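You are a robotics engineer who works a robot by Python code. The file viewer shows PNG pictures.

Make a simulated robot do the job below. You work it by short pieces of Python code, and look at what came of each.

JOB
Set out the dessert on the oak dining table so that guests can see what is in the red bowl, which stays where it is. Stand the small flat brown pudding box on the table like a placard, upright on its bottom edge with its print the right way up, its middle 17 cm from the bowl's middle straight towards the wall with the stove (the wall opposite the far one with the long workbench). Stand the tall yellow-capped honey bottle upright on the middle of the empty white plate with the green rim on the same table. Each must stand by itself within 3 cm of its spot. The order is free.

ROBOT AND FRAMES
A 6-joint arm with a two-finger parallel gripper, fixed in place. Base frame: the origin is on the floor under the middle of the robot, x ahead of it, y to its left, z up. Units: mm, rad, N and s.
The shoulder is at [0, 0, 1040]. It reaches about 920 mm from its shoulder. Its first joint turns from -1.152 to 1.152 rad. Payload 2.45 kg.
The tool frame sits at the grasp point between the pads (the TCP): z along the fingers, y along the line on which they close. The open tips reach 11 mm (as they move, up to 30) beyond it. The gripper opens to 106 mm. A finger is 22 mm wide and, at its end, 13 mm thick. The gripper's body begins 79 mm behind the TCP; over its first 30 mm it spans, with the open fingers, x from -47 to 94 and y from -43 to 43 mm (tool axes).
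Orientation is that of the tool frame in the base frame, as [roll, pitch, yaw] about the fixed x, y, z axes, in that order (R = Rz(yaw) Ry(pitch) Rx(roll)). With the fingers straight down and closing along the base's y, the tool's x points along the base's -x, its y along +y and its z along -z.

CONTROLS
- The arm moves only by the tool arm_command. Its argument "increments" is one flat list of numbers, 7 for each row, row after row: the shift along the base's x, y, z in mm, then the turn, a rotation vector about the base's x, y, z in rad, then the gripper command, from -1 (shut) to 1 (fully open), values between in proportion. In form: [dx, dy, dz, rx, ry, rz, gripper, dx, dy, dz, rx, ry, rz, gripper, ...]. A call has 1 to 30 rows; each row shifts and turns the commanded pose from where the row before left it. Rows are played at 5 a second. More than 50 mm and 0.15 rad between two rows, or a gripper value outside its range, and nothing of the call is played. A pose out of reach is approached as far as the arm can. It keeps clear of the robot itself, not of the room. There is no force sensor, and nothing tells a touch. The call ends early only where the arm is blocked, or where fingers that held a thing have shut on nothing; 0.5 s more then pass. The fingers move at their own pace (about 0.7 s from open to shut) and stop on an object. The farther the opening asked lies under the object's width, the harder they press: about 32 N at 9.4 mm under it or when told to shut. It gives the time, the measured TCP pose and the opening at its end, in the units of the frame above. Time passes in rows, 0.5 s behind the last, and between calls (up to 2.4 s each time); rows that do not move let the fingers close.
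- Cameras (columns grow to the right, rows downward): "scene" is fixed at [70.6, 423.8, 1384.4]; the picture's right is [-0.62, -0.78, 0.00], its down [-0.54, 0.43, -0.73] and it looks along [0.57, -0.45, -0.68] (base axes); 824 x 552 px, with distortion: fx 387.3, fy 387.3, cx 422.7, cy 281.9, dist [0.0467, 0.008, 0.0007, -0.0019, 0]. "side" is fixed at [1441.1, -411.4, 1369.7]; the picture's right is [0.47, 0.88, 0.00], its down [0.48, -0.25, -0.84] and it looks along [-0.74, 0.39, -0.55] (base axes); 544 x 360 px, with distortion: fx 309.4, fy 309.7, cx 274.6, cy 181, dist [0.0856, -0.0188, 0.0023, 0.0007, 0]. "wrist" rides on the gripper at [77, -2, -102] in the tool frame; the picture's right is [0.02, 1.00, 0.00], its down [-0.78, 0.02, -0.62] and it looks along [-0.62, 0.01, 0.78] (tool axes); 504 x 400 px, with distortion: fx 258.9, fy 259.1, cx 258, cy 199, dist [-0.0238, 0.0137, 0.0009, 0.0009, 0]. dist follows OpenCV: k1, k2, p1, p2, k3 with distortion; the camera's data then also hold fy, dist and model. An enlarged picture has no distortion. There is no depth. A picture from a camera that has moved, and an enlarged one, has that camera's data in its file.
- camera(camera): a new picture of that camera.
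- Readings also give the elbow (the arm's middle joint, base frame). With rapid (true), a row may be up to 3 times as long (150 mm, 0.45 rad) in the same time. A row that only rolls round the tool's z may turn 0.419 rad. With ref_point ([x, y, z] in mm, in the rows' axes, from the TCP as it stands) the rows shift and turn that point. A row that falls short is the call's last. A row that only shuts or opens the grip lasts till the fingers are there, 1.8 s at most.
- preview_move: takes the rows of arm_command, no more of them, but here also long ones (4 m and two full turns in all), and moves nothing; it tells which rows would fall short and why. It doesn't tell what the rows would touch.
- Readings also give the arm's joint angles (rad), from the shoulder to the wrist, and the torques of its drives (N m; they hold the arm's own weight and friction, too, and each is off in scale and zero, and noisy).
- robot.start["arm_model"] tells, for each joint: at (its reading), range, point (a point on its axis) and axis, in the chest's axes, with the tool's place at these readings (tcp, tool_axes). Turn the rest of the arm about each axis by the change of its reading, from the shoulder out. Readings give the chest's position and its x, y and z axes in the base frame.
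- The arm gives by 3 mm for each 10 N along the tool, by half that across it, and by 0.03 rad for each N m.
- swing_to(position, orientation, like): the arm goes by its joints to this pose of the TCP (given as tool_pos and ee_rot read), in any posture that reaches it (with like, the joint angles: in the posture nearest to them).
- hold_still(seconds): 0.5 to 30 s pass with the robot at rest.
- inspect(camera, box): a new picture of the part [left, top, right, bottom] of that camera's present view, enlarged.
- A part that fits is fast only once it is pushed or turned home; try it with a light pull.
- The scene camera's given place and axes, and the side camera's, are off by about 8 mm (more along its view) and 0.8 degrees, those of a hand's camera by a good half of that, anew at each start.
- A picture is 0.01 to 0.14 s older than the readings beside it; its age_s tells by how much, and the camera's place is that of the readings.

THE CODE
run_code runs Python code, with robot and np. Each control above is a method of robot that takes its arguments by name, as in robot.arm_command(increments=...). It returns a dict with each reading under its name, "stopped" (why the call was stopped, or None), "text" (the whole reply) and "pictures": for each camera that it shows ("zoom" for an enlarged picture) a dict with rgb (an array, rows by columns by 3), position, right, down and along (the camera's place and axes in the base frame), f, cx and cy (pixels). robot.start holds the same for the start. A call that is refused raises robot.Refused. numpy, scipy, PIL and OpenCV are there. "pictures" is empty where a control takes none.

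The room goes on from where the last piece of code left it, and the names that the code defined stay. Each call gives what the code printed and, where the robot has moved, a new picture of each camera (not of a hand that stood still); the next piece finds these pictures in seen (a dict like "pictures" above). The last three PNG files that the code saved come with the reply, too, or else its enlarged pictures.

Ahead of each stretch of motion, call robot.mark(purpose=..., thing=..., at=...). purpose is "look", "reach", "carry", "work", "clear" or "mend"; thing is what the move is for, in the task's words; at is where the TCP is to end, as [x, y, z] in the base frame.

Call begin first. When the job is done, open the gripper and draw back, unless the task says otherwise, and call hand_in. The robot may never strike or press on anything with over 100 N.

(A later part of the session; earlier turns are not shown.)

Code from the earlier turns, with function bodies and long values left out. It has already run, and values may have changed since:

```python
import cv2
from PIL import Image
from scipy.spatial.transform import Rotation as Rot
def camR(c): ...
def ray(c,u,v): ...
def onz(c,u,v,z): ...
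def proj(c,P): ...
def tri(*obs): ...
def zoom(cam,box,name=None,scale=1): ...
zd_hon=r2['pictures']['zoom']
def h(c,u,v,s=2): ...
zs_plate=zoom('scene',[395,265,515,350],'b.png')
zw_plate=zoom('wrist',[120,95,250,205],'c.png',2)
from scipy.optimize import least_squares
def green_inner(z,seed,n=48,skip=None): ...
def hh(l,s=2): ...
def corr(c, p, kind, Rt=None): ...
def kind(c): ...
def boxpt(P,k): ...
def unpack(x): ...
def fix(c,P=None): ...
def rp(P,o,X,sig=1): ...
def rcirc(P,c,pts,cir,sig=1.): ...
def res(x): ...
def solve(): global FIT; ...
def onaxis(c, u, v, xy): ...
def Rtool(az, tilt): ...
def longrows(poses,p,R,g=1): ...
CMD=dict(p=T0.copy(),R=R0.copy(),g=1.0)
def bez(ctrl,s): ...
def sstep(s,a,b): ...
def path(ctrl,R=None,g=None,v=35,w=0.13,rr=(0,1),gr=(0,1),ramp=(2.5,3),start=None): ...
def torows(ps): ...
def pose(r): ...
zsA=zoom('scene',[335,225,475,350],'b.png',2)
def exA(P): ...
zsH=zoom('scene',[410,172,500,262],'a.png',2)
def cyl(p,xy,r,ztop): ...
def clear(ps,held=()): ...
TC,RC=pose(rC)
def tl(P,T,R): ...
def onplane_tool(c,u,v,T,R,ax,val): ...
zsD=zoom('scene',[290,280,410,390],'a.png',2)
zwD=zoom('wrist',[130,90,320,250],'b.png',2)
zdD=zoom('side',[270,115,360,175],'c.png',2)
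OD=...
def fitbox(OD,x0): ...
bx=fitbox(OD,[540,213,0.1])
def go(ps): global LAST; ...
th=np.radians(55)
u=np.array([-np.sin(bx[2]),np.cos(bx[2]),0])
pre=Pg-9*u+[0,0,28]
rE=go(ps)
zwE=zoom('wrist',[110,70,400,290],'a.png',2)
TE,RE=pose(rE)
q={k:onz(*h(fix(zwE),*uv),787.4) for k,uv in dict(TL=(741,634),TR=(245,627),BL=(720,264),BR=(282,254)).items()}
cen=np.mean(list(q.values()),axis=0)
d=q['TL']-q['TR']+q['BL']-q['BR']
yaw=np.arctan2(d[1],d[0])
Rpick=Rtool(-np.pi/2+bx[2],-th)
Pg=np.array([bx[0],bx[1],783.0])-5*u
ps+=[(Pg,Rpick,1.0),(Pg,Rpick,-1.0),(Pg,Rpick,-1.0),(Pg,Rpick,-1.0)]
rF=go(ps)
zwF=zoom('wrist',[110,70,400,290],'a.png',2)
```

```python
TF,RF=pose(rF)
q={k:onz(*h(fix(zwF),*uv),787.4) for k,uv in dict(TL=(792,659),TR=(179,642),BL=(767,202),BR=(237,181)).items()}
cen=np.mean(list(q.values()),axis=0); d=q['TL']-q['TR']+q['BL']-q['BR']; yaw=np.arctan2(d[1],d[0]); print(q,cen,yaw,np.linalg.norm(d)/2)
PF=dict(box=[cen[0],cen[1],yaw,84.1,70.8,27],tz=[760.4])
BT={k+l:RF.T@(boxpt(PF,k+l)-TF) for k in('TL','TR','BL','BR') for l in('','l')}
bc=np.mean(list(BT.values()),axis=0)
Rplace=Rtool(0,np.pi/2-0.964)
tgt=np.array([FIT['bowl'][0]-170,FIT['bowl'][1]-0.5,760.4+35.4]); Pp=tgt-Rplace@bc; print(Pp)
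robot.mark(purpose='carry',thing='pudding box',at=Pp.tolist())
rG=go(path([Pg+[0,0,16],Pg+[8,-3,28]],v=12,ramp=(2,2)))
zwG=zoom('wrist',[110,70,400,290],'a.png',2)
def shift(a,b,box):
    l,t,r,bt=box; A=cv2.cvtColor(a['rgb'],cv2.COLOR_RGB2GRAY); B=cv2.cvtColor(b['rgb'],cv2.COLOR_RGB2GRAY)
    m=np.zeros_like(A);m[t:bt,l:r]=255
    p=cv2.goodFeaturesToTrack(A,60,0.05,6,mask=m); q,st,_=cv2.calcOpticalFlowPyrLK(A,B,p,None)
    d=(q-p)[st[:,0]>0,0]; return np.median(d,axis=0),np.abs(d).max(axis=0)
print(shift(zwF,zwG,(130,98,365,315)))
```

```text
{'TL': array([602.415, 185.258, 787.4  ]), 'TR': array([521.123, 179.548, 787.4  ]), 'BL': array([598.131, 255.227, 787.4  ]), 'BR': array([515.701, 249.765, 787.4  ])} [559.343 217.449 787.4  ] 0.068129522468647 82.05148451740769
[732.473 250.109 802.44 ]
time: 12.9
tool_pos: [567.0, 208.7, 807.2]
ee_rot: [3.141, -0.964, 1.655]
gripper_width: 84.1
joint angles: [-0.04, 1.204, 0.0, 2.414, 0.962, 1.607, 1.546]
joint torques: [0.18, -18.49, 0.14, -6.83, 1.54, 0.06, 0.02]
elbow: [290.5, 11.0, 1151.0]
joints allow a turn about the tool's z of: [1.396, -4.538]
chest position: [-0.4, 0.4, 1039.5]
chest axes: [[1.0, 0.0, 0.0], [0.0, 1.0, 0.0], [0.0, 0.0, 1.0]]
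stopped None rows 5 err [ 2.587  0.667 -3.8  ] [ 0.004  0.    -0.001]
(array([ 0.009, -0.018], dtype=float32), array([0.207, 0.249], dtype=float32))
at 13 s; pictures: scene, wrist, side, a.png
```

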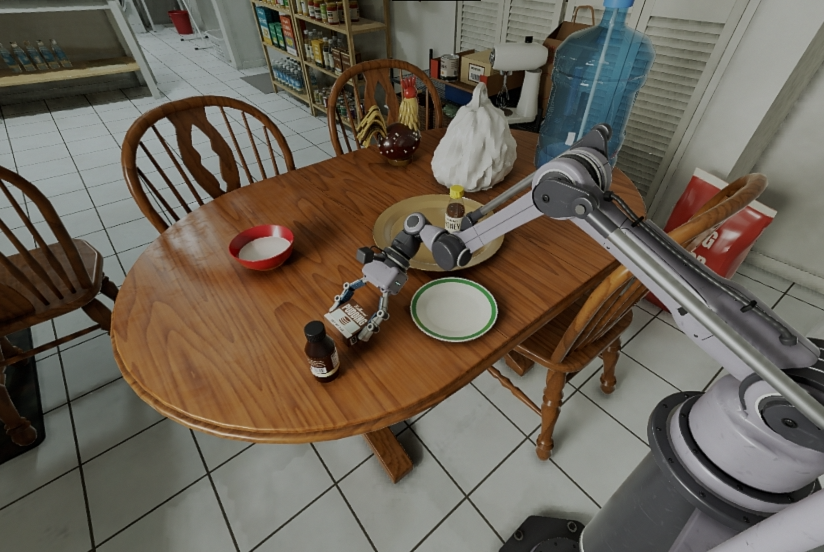

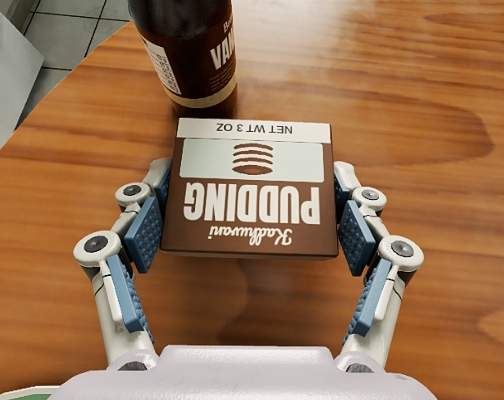

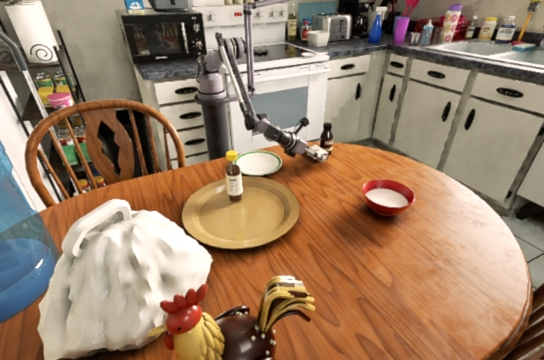

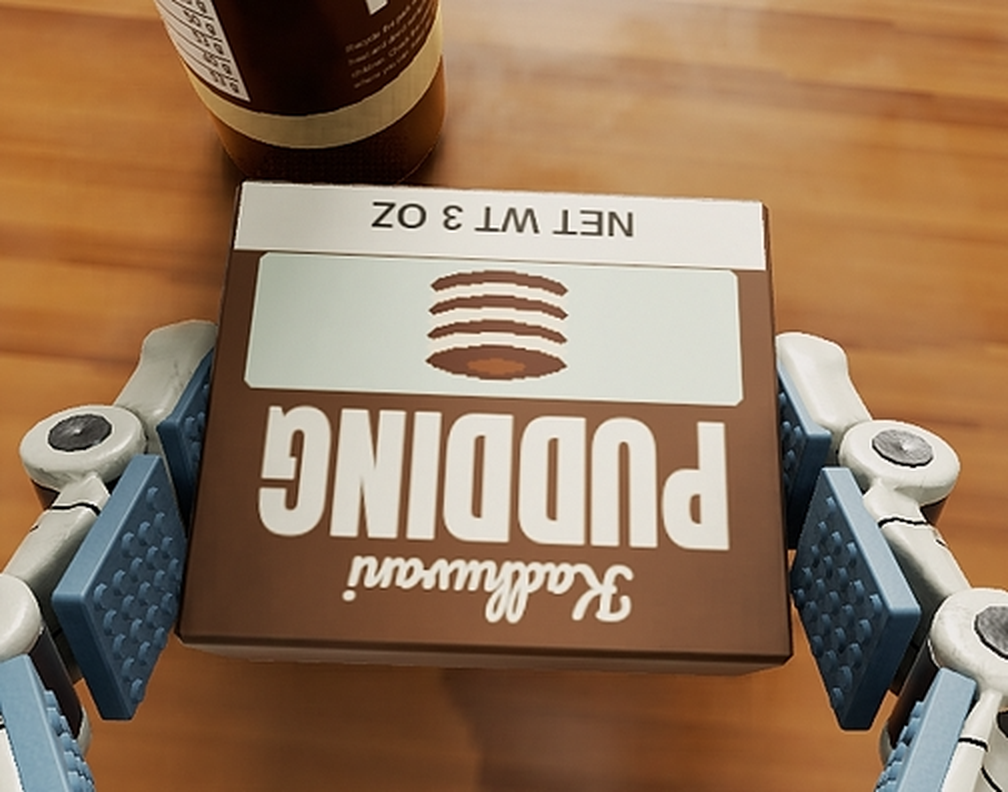

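```python
TG,RG=pose(rG); CMD.update(p=TG+[0,0,0.5],R=RG.copy())
up=RF.T@np.array([np.sin(yaw),-np.cos(yaw),0]); nr=RF.T@np.array([0,0,1.])
M=np.array([nr,up,np.cross(nr,up)]).T; W=np.array([[-1,0,0],[0,0,1],np.cross([-1,0,0],[0,0,1])],float).T
Rplace=W@M.T; Pp=tgt-Rplace@bc; print(Rplace,Pp)
above=Pp+[0,0,13]
ps=path([CMD['p']+[30,-3,40],Pp+[-45,-35,62],above+[0,0,28],above],Rplace,rr=(0.0,0.94),v=20,w=0.11,ramp=(3,3))
print(len(ps)); clear(ps,BT.values())
print([round(min((p+R@q)[2] for q in BT.values())) for p,R,g in ps])
pv=robot.preview_move(increments=torows(ps)); print(pv['text'])
assert 'every row is in reach' in pv['text']
robot.mark(purpose='carry',thing='pudding box',at=Pp.tolist())
rH=go(ps)
zwH=zoom('wrist',[110,70,400,290],'a.png',2)
zsH2=zoom('scene',[255,230,355,320],'b.png',2)
zdH=zoom('side',[310,140,400,200],'c.png',2)
print(shift(zwF,zwH,(130,98,365,315)))
```

```text
[[-0.821 -0.001  0.57 ]
 [-0.009  1.    -0.012]
 [-0.57  -0.015 -0.821]] [732.475 250.2   802.463]
23
van (27, 'held', 0)
bowl (86, 'held', 21)
hon (103, 'wr', 0)
table (13, 'held', 22)
[788, 794, 799, 801, 801, 800, 799, 797, 796, 794, 793, 792, 791, 791, 791, 791, 790, 790, 790, 789, 785, 777, 773]
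every row is in reach
time: 17.9
tool_pos: [731.6, 248.7, 816.3]
ee_rot: [-3.124, 0.608, -3.132]
gripper_width: 84.1
joint angles: [-0.394, 1.262, 0.0, 2.051, -0.274, 1.019, 0.469]
joint torques: [-0.05, -22.13, 0.08, -9.29, -0.36, -0.89, 0.06]
elbow: [274.9, 113.0, 1136.4]
joints allow a turn about the tool's z of: [2.443, -3.491]
chest position: [-0.4, 0.4, 1039.5]
chest axes: [[1.0, 0.0, 0.0], [0.0, 1.0, 0.0], [0.0, 0.0, 1.0]]
stopped None rows 23 err [-0.875 -1.5    0.837] [ 0.    -0.001 -0.001]
(array([ 46.872, -71.837], dtype=float32), array([294.216, 148.127], dtype=float32))
at 18 s; pictures: scene, wrist, side, a.png, b.png, c.png
```

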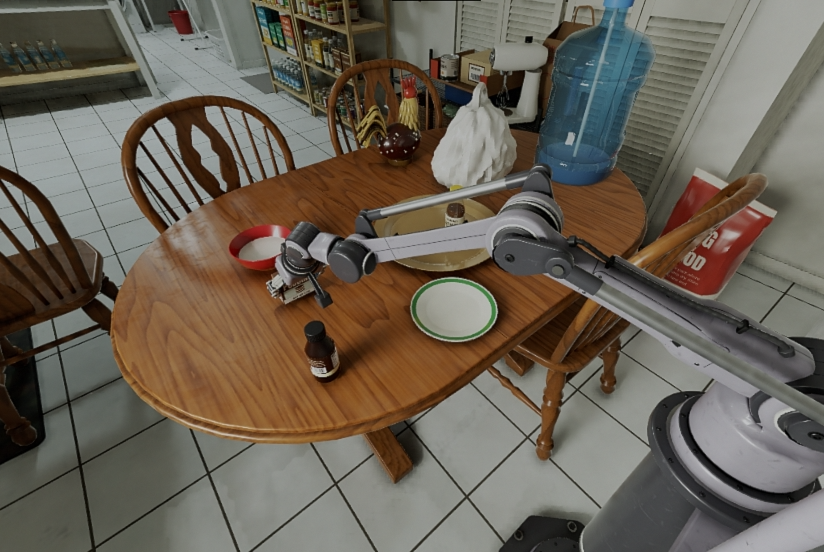

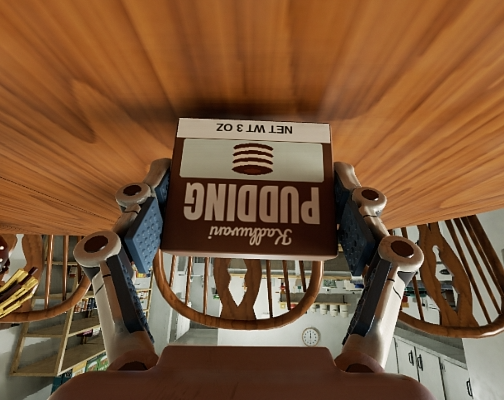

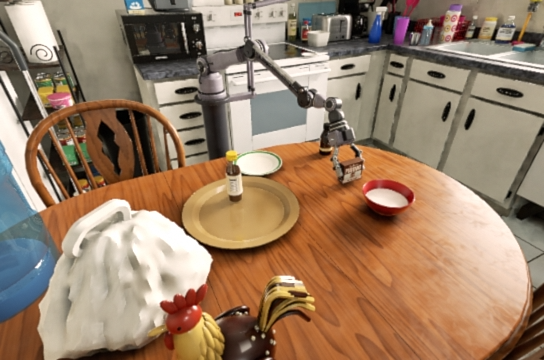

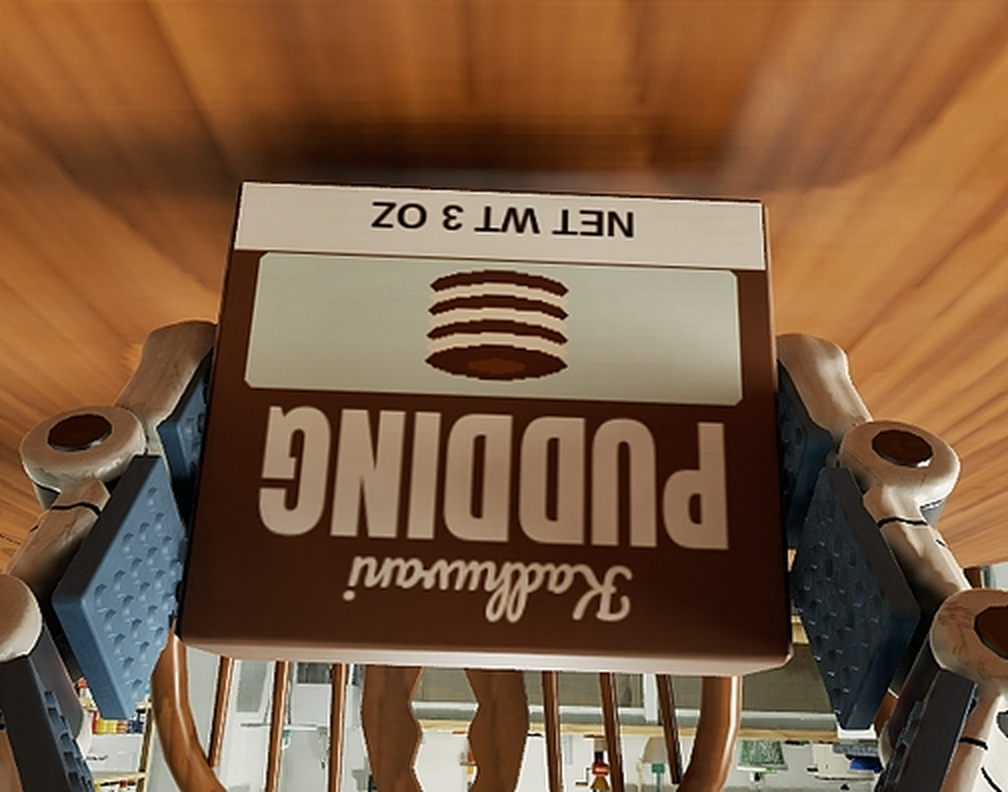

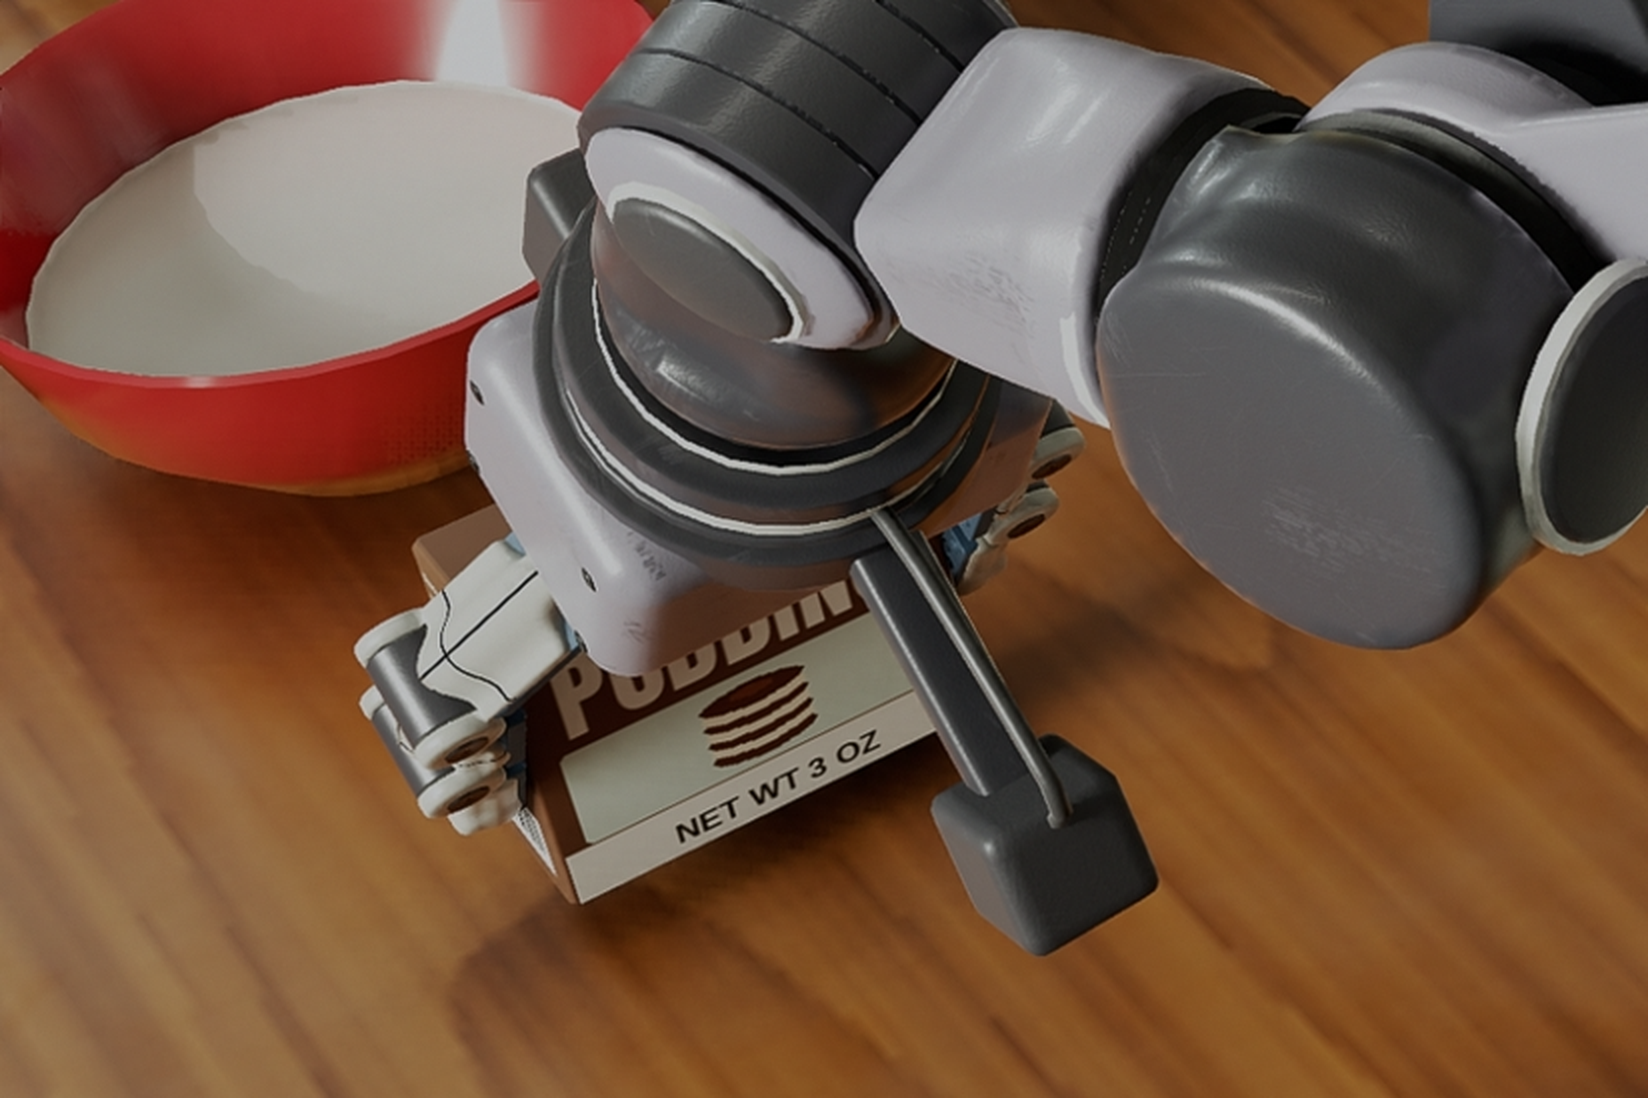

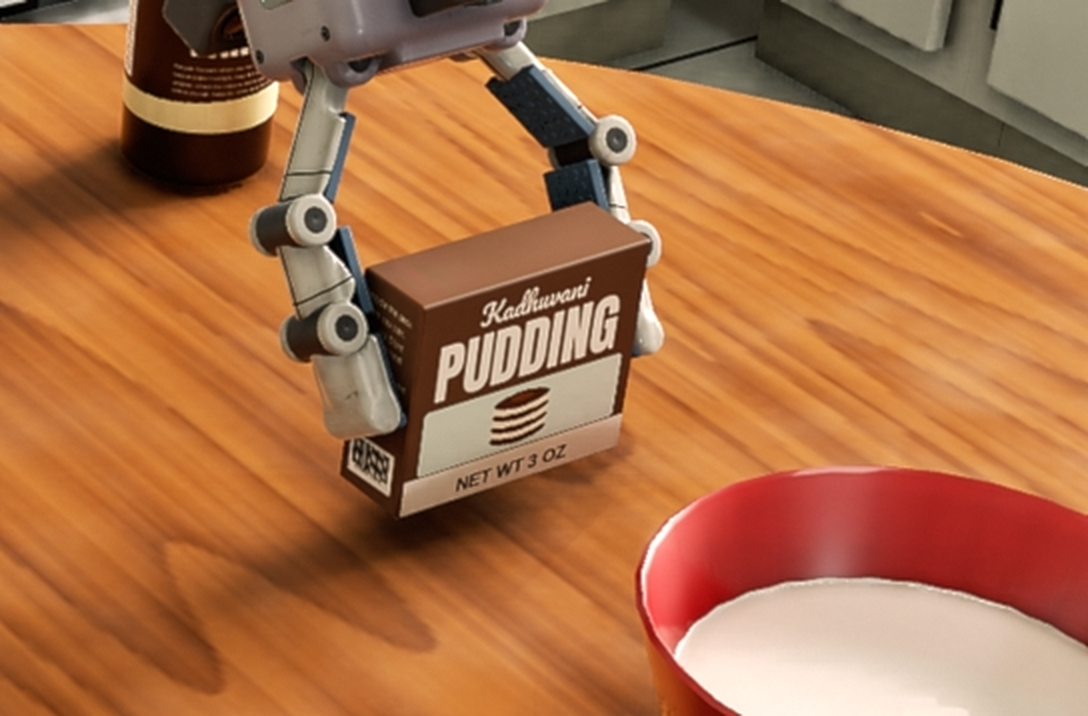

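```python
TH,RH=pose(rH)
def upt(x,k):
    d=np.array([13.5 if k.endswith('l') else -13.5, 42.05*{'L':1,'R':-1}[k[1]], 35.4*{'T':1,'B':-1}[k[0]]])
    return x[:3]+Rot.from_rotvec(x[3:6]).apply(d)
OH={'TRl':[h(zdH,423,307)],'TLl':[h(zdH,649,241),h(zsH2,411,543)],'BRl':[h(zdH,397,518)],'BLl':[h(zdH,617,445)],
'TR':[h(zdH,366,269),h(zwH,180,642)],'TL':[h(zdH,589,201),h(zwH,791,659)],'BR':[h(zdH,341,474),h(zwH,238,181)],'BL':[h(zsH2,577,906),h(zwH,767,202)]}
def fitup(O):
    s=least_squares(lambda x:np.concatenate([rp(FIT,o,upt(x,k),1.5) for k,os_ in O.items() for o in os_]),[740,250,808,0,0,0]); print(s.x,np.sqrt(np.mean(s.fun**2))); return s.x
xb=fitup(OH)
for k in OH:
    print(k,upt(xb,k),TH+RH@BT[k], tri(*[(fix(c),a,b) for c,a,b in OH[k]])[0] if len(OH[k])>1 else '')
xb2=fitup({k:[o for o in v if kind(o[0])!='wrist'] for k,v in OH.items()})
# honey
print('hcap',tri((fix(zd_hon),211,79),h(fix(zsH),847,196)))
for a,b in [((708,505),(948,520)),((698,780),(928,795))]:
    print(onaxis(*h(zsH,*a),FIT['hcap'][:2]),onaxis(*h(zsH,*b),FIT['hcap'][:2]))
```

```text
[742.622 249.066 809.941   0.002   0.025   0.007] 1.4777394174200087
TRl [757.302 207.058 844.92 ] [753.208 208.111 845.052] 
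TLl [756.684 291.156 845.074] [753.322 292.211 845.079] [752.607 290.655 844.401]
BRl [755.552 207.175 774.142] [753.3   208.134 774.252] 
BLl [754.934 291.273 774.296] [753.413 292.234 774.279] 
TR [730.311 206.858 845.587] [726.208 208.147 845.017] [728.954 207.238 845.633]
TL [729.693 290.956 845.741] [726.322 292.247 845.045] [726.97  289.589 845.669]
BR [728.561 206.975 774.809] [726.3   208.17  774.217] [727.889 207.684 775.006]
BL [727.943 291.073 774.963] [726.413 292.27  774.245] [726.314 290.668 775.393]
[740.272 249.002 809.744  -0.004  -0.012   0.02 ] 0.4879490627968466
hcap (array([ 651.894, -146.857,  935.296]), [0.08177904181864742, 0.08177904181862598])
(np.float64(864.4), 22.8) (np.float64(863.5), 25.7)
(np.float64(796.1), 22.7) (np.float64(795.2), 26.0)
at 18 s; pictures: none, as the robot has not moved
```

```python
Pp=CMD['p']+[0.5,2.0,-15.0]
robot.mark(purpose='carry',thing='pudding box',at=Pp.tolist())
rI=go(path([Pp],v=7,ramp=(1,2.5)))
zdI=zoom('side',[310,140,400,200],'b.png',2)
assert rI['stopped'] is None and rI['tool_pos'][2]<804.5
robot.mark(purpose='clear',thing='pudding box',at=Pp.tolist())
rJ=go([(CMD['p'],CMD['R'],1.0)])
zdJ=zoom('side',[310,140,400,200],'c.png',2)
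```

```text
time: 18.9
tool_pos: [733.2, 251.7, 803.1]
ee_rot: [-3.121, 0.609, -3.131]
gripper_width: 84.1
joint angles: [-0.4, 1.299, 0.0, 2.061, -0.281, 1.023, 0.475]
joint torques: [0.5, -19.9, 0.03, -7.52, -0.21, -0.25, 0.11]
elbow: [278.1, 118.9, 1124.2]
joints allow a turn about the tool's z of: [2.443, -3.491]
chest position: [-0.5, 0.4, 1039.5]
chest axes: [[1.0, 0.0, 0.0001], [0.0, 1.0, 0.0], [-0.0001, 0.0, 1.0]]
stopped None rows 4 err [ 0.225 -0.5    2.637] [-0.002 -0.002 -0.002]
time: 19.5
tool_pos: [731.9, 250.7, 801.5]
ee_rot: [-3.119, 0.611, -3.128]
gripper_width: 106.0
joint angles: [-0.4, 1.302, 0.0, 2.065, -0.283, 1.023, 0.475]
joint torques: [0.3, -21.75, 0.11, -8.93, -0.26, -0.86, 0.01]
elbow: [276.9, 118.2, 1121.5]
joints allow a turn about the tool's z of: [2.443, -3.491]
chest position: [-0.4, 0.4, 1039.5]
chest axes: [[1.0, 0.0, 0.0], [0.0, 1.0, 0.0], [0.0, 0.0, 1.0]]
stopped None rows 1 err [-1.075 -1.5    1.037] [-0.004 -0.004 -0.   ]
at 20 s; pictures: scene, wrist, side, b.png, c.png
```

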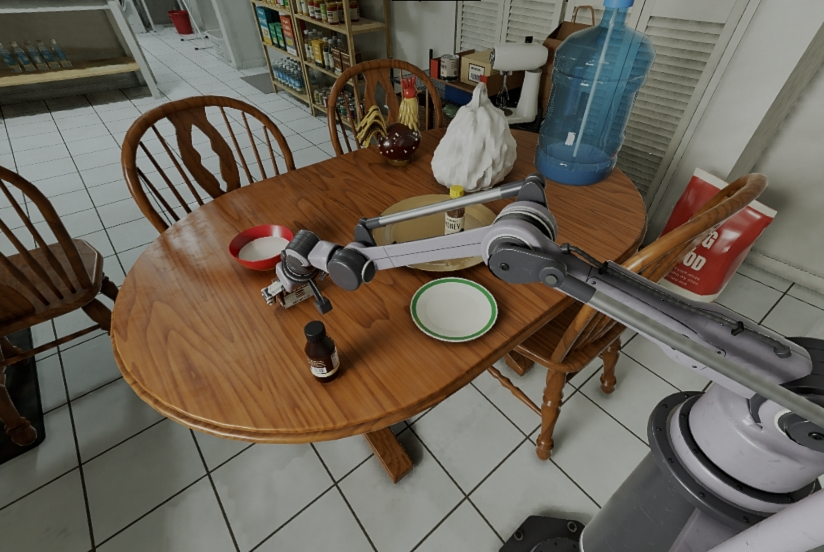

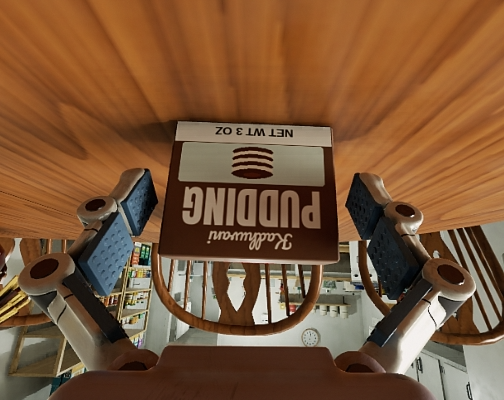

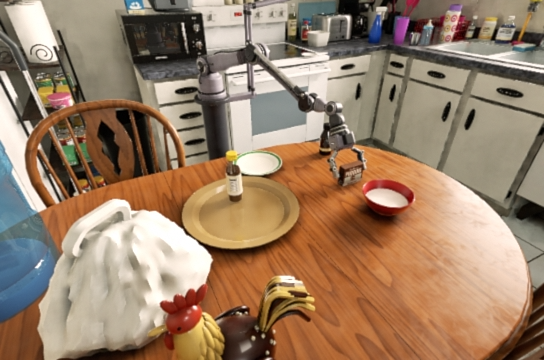

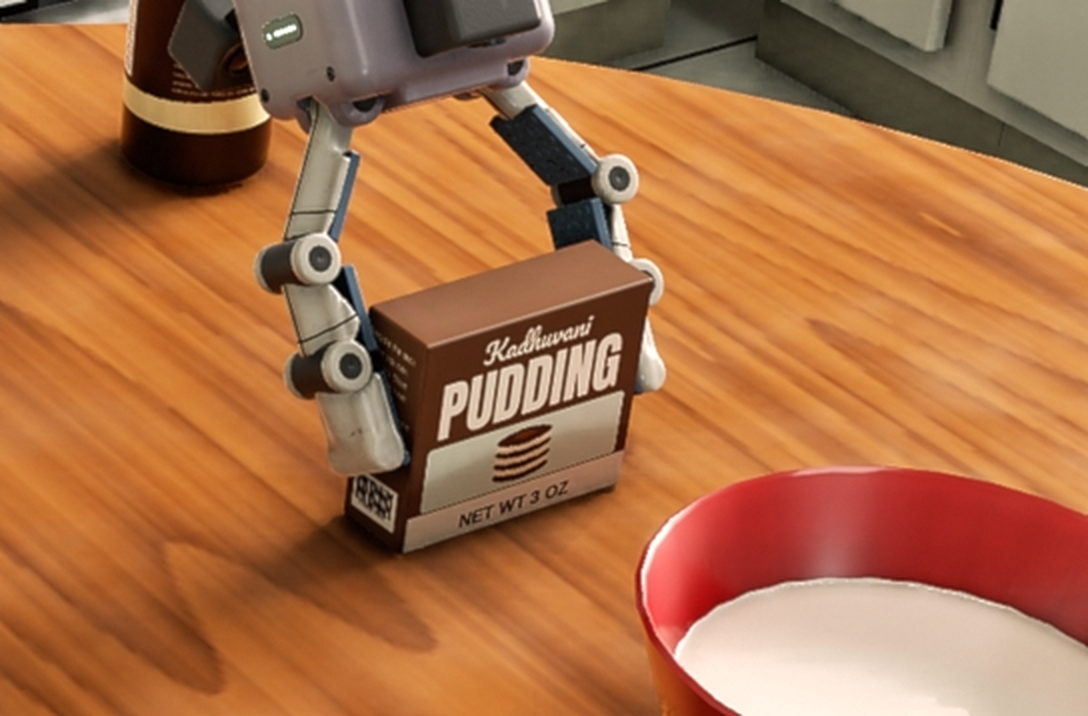

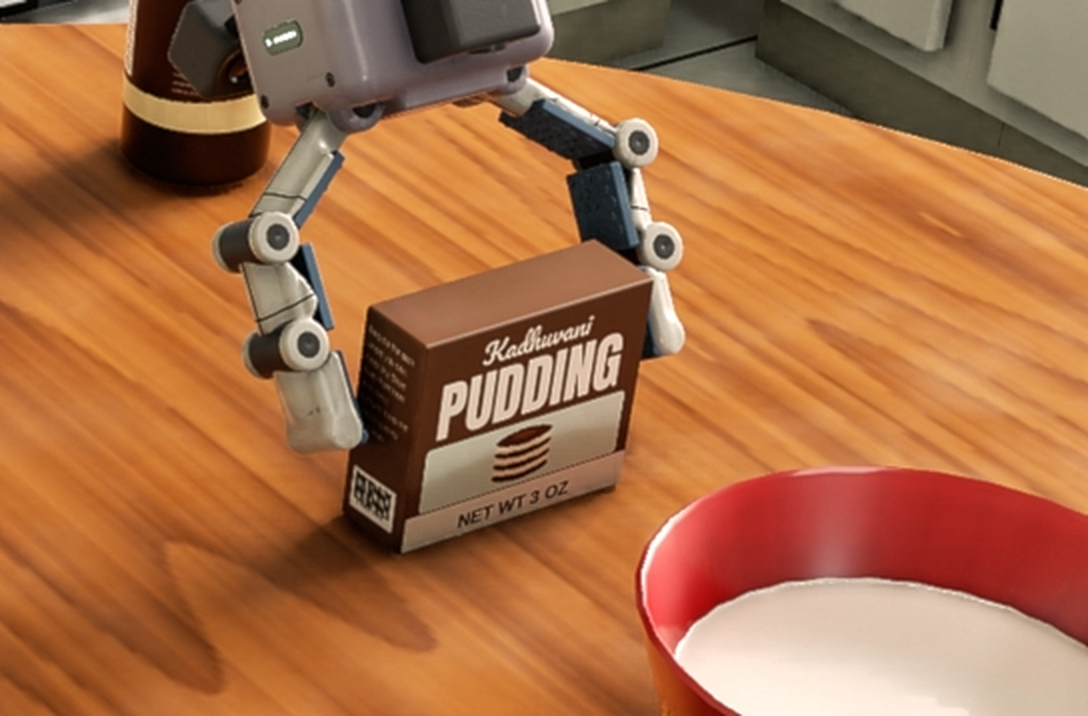

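```python
hxy=np.array([652.3,-146.8]); Rh=Rtool(-0.2,np.radians(40))
Ph=np.r_[hxy,846]-13*Rh[:,2]; preh=Ph-60*Rh[:,2]
back=CMD['p']+[-36,0,62]
p1=path([back],v=26,ramp=(2,1))
st=dict(p=back,R=CMD['R'],g=1.0)
p2=path([back+[-45,-25,70],preh-95*Rh[:,2]+[0,50,0],preh-70*Rh[:,2],preh],Rh,v=40,ramp=(2,3),start=st)
print(len(p1),len(p2)); clear(p1+p2)
print([p.round().tolist() for p,R,g in p2])
pv=robot.preview_move(increments=torows(p1+p2)); print(pv['text'])
assert 'every row is in reach' in pv['text']
dmin=min(cyl(p+R@np.array(q),hxy,25,936)-15 for p,R,g in p2 for q in([0,58,5],[0,-58,5],[0,66,-22],[0,-66,-22])); print(dmin); assert dmin>15
robot.mark(purpose='clear',thing='pudding box',at=back.tolist())
r=go(p1); assert r['stopped'] is None
robot.mark(purpose='reach',thing='honey bottle',at=Ph.tolist())
rK=go(p2)
zwK=zoom('wrist',[90,50,420,350],'a.png',2)
zsK=zoom('scene',[220,215,350,325],'b.png',2)
zdK=zoom('side',[190,130,300,215],'c.png',2)
```

```text
5 15
van (16, 'cam', 3)
bowl (92, 't1', 0)
hon (28, 't1', 19)
table (21, 't1', 0)
[[692.0, 249.0, 869.0], [678.0, 231.0, 886.0], [662.0, 202.0, 902.0], [647.0, 171.0, 915.0], [633.0, 138.0, 925.0], [621.0, 104.0, 933.0], [609.0, 70.0, 939.0], [598.0, 34.0, 945.0], [589.0, -1.0, 948.0], [581.0, -38.0, 949.0], [577.0, -74.0, 947.0], [579.0, -110.0, 938.0], [591.0, -131.0, 920.0], [602.0, -137.0, 907.0], [606.0, -137.0, 902.0]]
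every row is in reach
32.625927968144154
time: 20.9
tool_pos: [698.1, 250.9, 862.4]
ee_rot: [-3.121, 0.609, -3.129]
gripper_width: 106.0
joint angles: [-0.422, 1.065, 0.0, 2.089, -0.293, 1.028, 0.499]
joint torques: [0.31, -20.04, 0.15, -8.87, -0.37, -0.8, -0.02]
elbow: [249.3, 109.4, 1191.4]
joints allow a turn about the tool's z of: [2.443, -3.491]
chest position: [-0.4, 0.4, 1039.5]
chest axes: [[1.0, 0.0, 0.0], [0.0, 1.0, 0.0], [0.0, 0.0, 1.0]]
stopped None rows 5 err [ 1.125 -1.3   -0.063] [-0.002 -0.002 -0.   ]
time: 24.3
tool_pos: [608.3, -140.8, 902.6]
ee_rot: [-3.138, 0.701, 2.946]
gripper_width: 106.0
joint angles: [0.237, 0.644, 0.0, 2.416, 0.03, 0.869, -0.051]
joint torques: [-0.37, -15.42, 0.11, -7.67, -0.07, -1.0, 0.07]
elbow: [182.8, -44.5, 1291.6]
joints allow a turn about the tool's z of: [2.967, -2.967]
chest position: [-0.4, 0.4, 1039.5]
chest axes: [[1.0, 0.0, 0.0], [0.0, 1.0, 0.0], [0.0, 0.0, 1.0]]
stopped None rows 15 err [ 1.988 -3.322  0.679] [-0.003 -0.002  0.002]
at 24 s; pictures: scene, wrist, side, a.png, b.png, c.png
```

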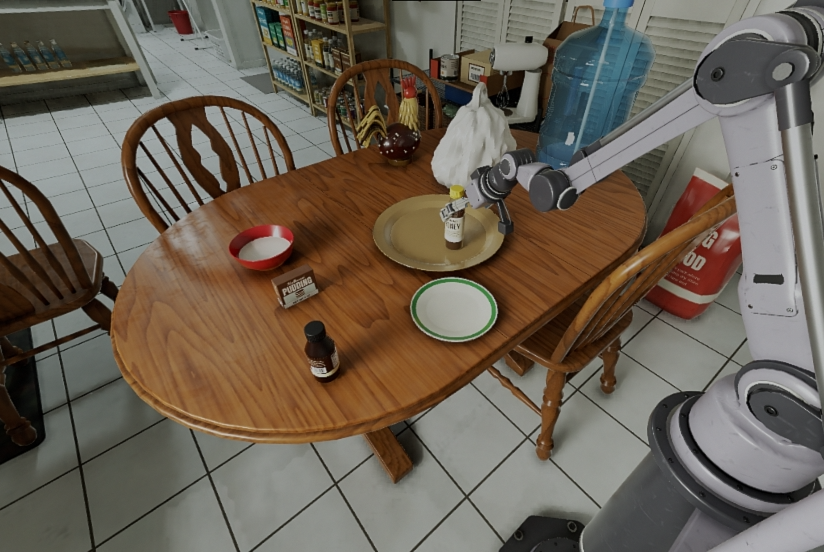

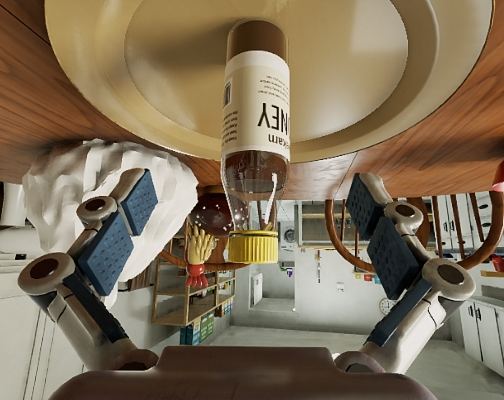

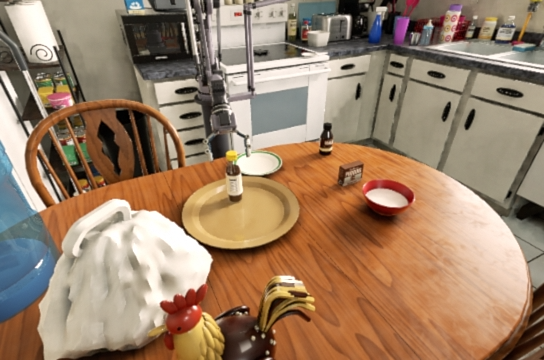

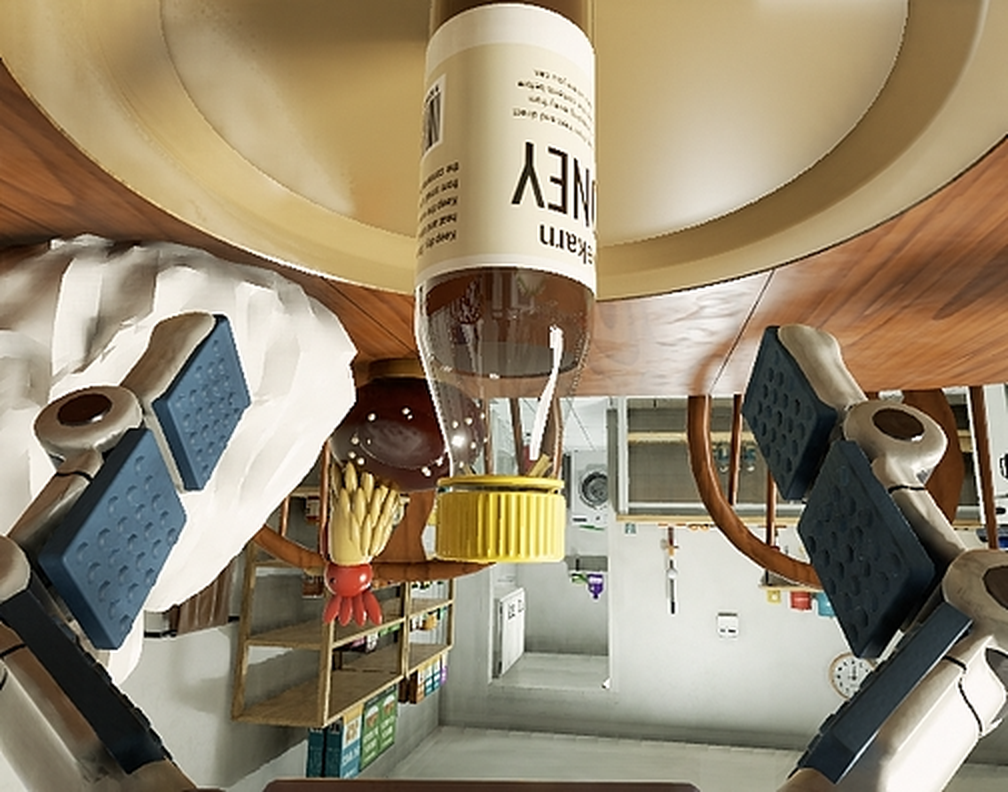

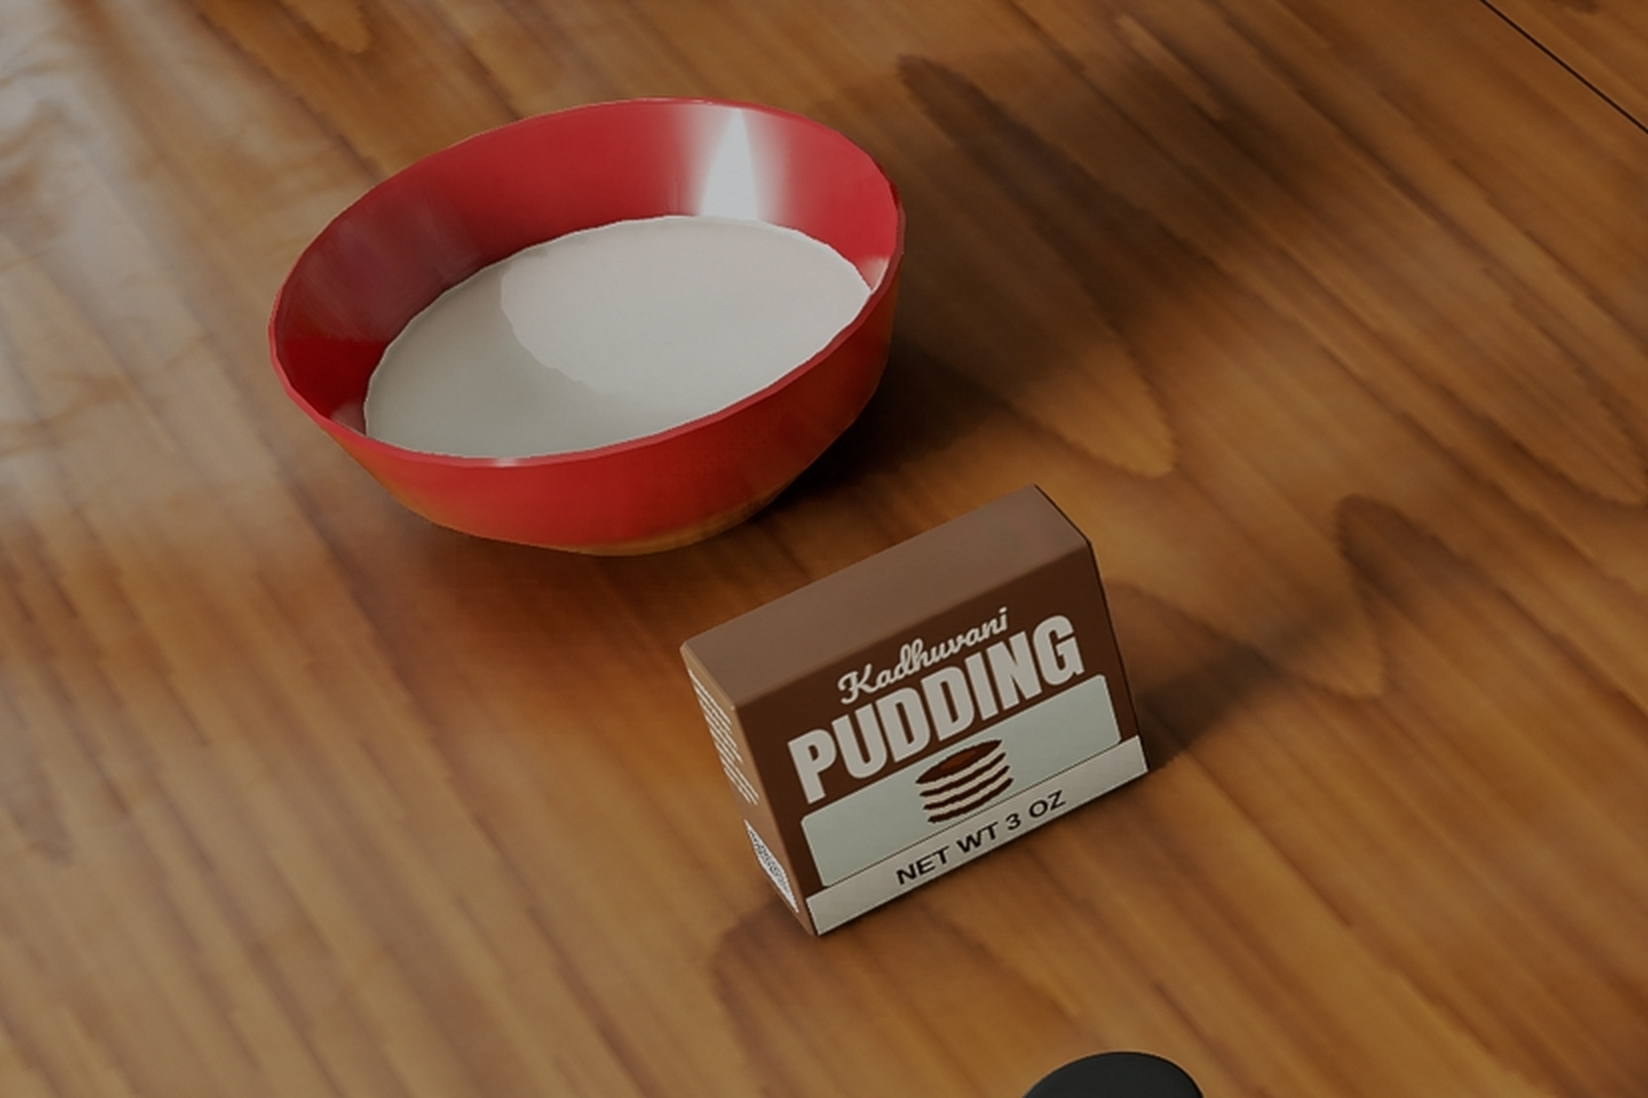

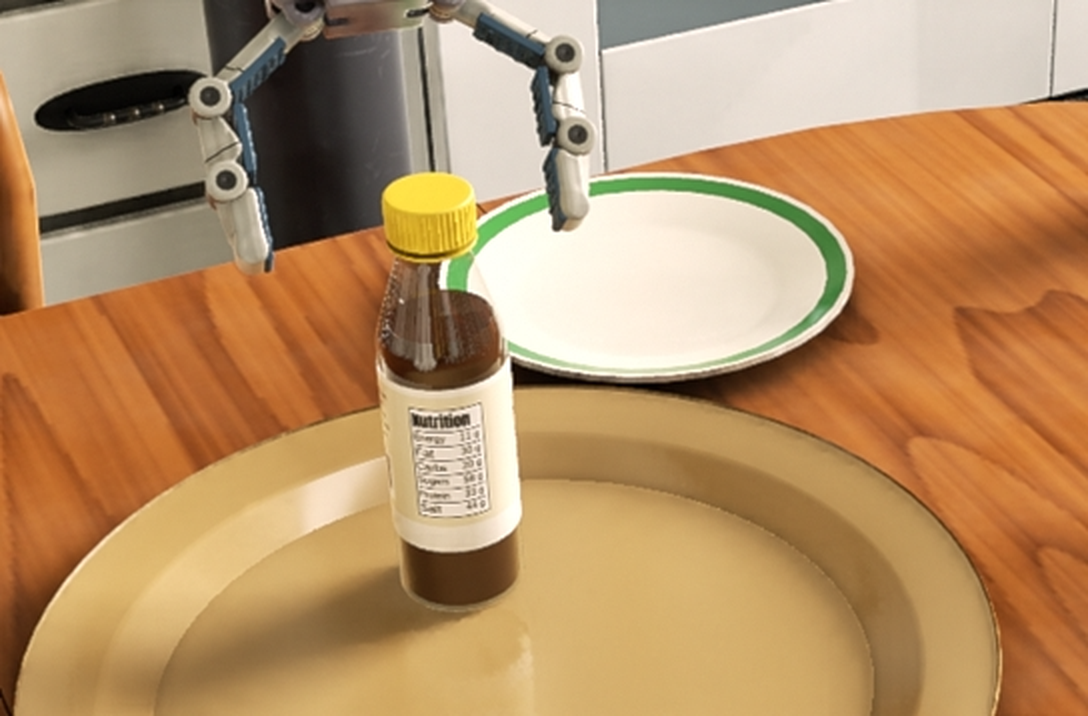

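```python
OK_={'TRl':[h(zdJ,425,346),h(zsK,1034,484)],'TLl':[h(zdJ,653,279),h(zsK,681,646)],'BRl':[h(zdJ,399,555)],'BLl':[h(zdJ,618,484)],
'TR':[h(zdJ,368,307),h(zsK,1090,541)],'TL':[h(zdJ,593,238),h(zsK,736,709)],'BR':[h(zdJ,342,512),h(zsK,1149,770)],'BL':[h(zsK,815,938)]}
xf=fitup(OK_); print('box - bowl',xf[:2]-FIT['bowl'][:2])
SIL=[h(zwK,427,50),h(zwK,594,55),h(zwK,415,285),h(zwK,597,290),h(zsH,708,505),h(zsH,948,520),h(zsH,698,780),h(zsH,928,795),h(zdK,378,375),h(zdK,512,365),h(zdK,392,520),h(zdK,522,510)]
def dax(o,xy):
    c,a,b=o;p,r=ray(fix(c),a,b);n=np.array([-r[1],r[0]])/np.linalg.norm(r[:2]);return abs(n@(xy-p[:2]))
s=least_squares(lambda x:[dax(o,x[:2])-x[2] for o in SIL],[652,-147,24]); print(s.x,s.fun); hxy=s.x[:2]
for z in (762,764,766,768,770): print(z,np.linalg.norm(onz(*h(fix(zdK),460,614),z)[:2]-hxy),np.linalg.norm(onz(*h(fix(zsH),850,953),z)[:2]-hxy),np.linalg.norm(onz(*h(fix(zsA),1255,224),z)[:2]-hxy))
FL=[h(zw_plate,305,400),h(zw_plate,750,440),h(zw_plate,480,235),h(zw_plate,550,620),(zs_plate,230,280),(zs_plate,580,300),(zs_plate,400,170),(zs_plate,410,425)]
s=least_squares(lambda x:[np.linalg.norm(onz(fix(c),a,b,x[0])[:2]-FIT['plate'][:2])-x[1] for c,a,b in FL],[764,58]);print('plate floor',s.x,s.fun)
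zwK2=zoom('wrist',[210,0,310,80],'a.png',2)
for nm,z in (('b.png',zw_plate),('c.png',zs_plate)):
    g=cv2.GaussianBlur(z['rgb'].astype(np.float32).mean(2),(0,0),1.2); m=np.median(g[g.shape[0]//2-40:g.shape[0]//2+40,g.shape[1]//2-40:g.shape[1]//2+40])
    Image.fromarray(np.clip((g-m)*6+128,0,255).astype(np.uint8)).save(nm)
```

```text
[740.557 252.086 796.112   0.001  -0.007   0.01 ] 0.37478386971606453
box - bowl [-170.118   -0.113]
[ 653.349 -148.005   24.501] [ 0.169 -0.484  0.227 -0.018 -0.214 -0.238 -0.311  0.096 -0.425  0.664
  0.194  0.339]
762 17.304595034114687 17.97626225165342 17.276777781936026
764 19.96366767287203 20.119171428125384 19.805794505519128
766 22.627915991269262 22.34980620585088 22.339983810780364
768 25.295704670158855 24.644357163346708 24.877765023000368
770 27.966020541162976 26.98652564930925 27.418140776061634
plate floor [766.94   59.369] [-1.021  1.703 -3.191  2.681 -0.684  1.017 -1.653  1.147]
at 24 s; pictures: a.png, b.png, c.png
```

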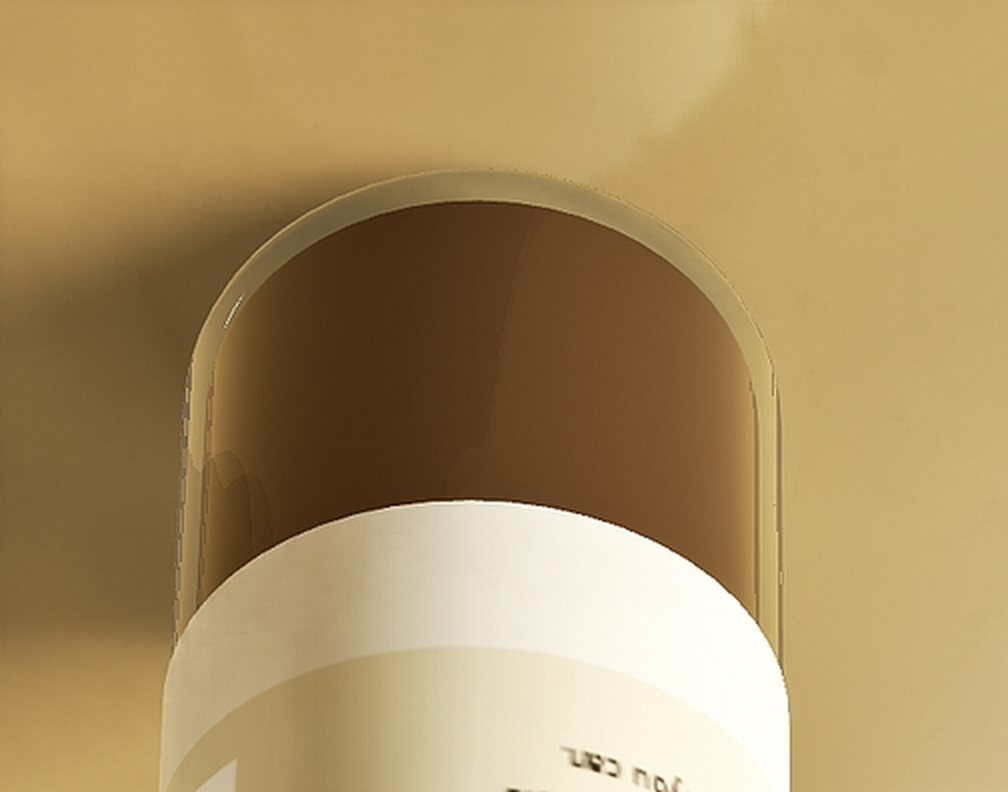

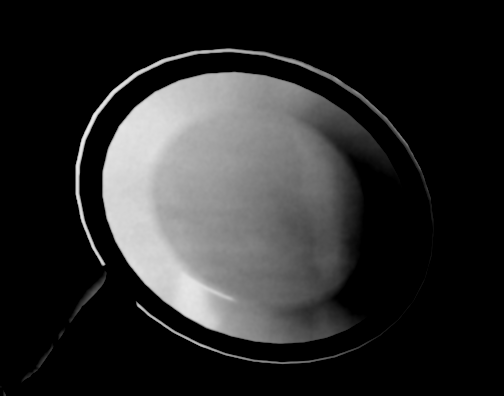

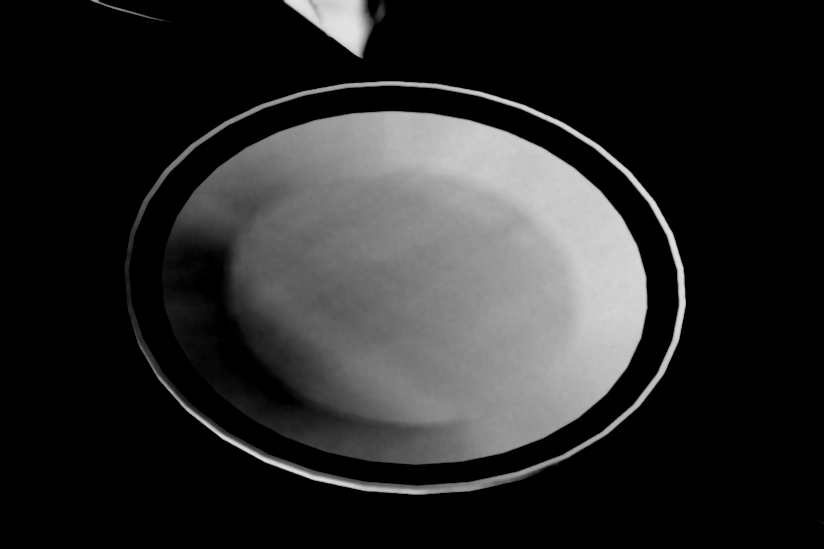

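```python
Ph=np.r_[hxy,845]-13*Rh[:,2]
robot.mark(purpose='reach',thing='honey bottle',at=Ph.tolist())
Pc=Ph-[1.0,-2.7,0.5]
ps=path([Pc],v=22,ramp=(1.5,2.5))
ps+=[(Pc,Rh,1.0),(Pc,Rh,-1.0),(Pc,Rh,-1.0)]
rL=go(ps)
zwL=zoom('wrist',[90,40,420,360],'a.png',2)
zsL=zoom('scene',[410,172,520,272],'b.png',1)
zdL=zoom('side',[190,130,300,215],'c.png',2)
```

```text
time: 26.7
tool_pos: [644.8, -144.2, 856.6]
ee_rot: [-3.138, 0.701, 2.946]
gripper_width: 47.7
joint angles: [0.225, 0.831, 0.0, 2.447, 0.019, 0.869, -0.037]
joint torques: [-0.03, -17.01, 0.11, -7.56, 0.02, -1.01, 0.01]
elbow: [224.9, -53.4, 1250.2]
joints allow a turn about the tool's z of: [2.967, -2.967]
chest position: [-0.4, 0.4, 1039.5]
chest axes: [[1.0, 0.0, 0.0], [0.0, 1.0, 0.0], [0.0, 0.0, 1.0]]
stopped None rows 8 err [ 0.641 -0.555  2.141] [-0.003 -0.002  0.002]
at 27 s; pictures: scene, wrist, side, a.png, b.png, c.png
```

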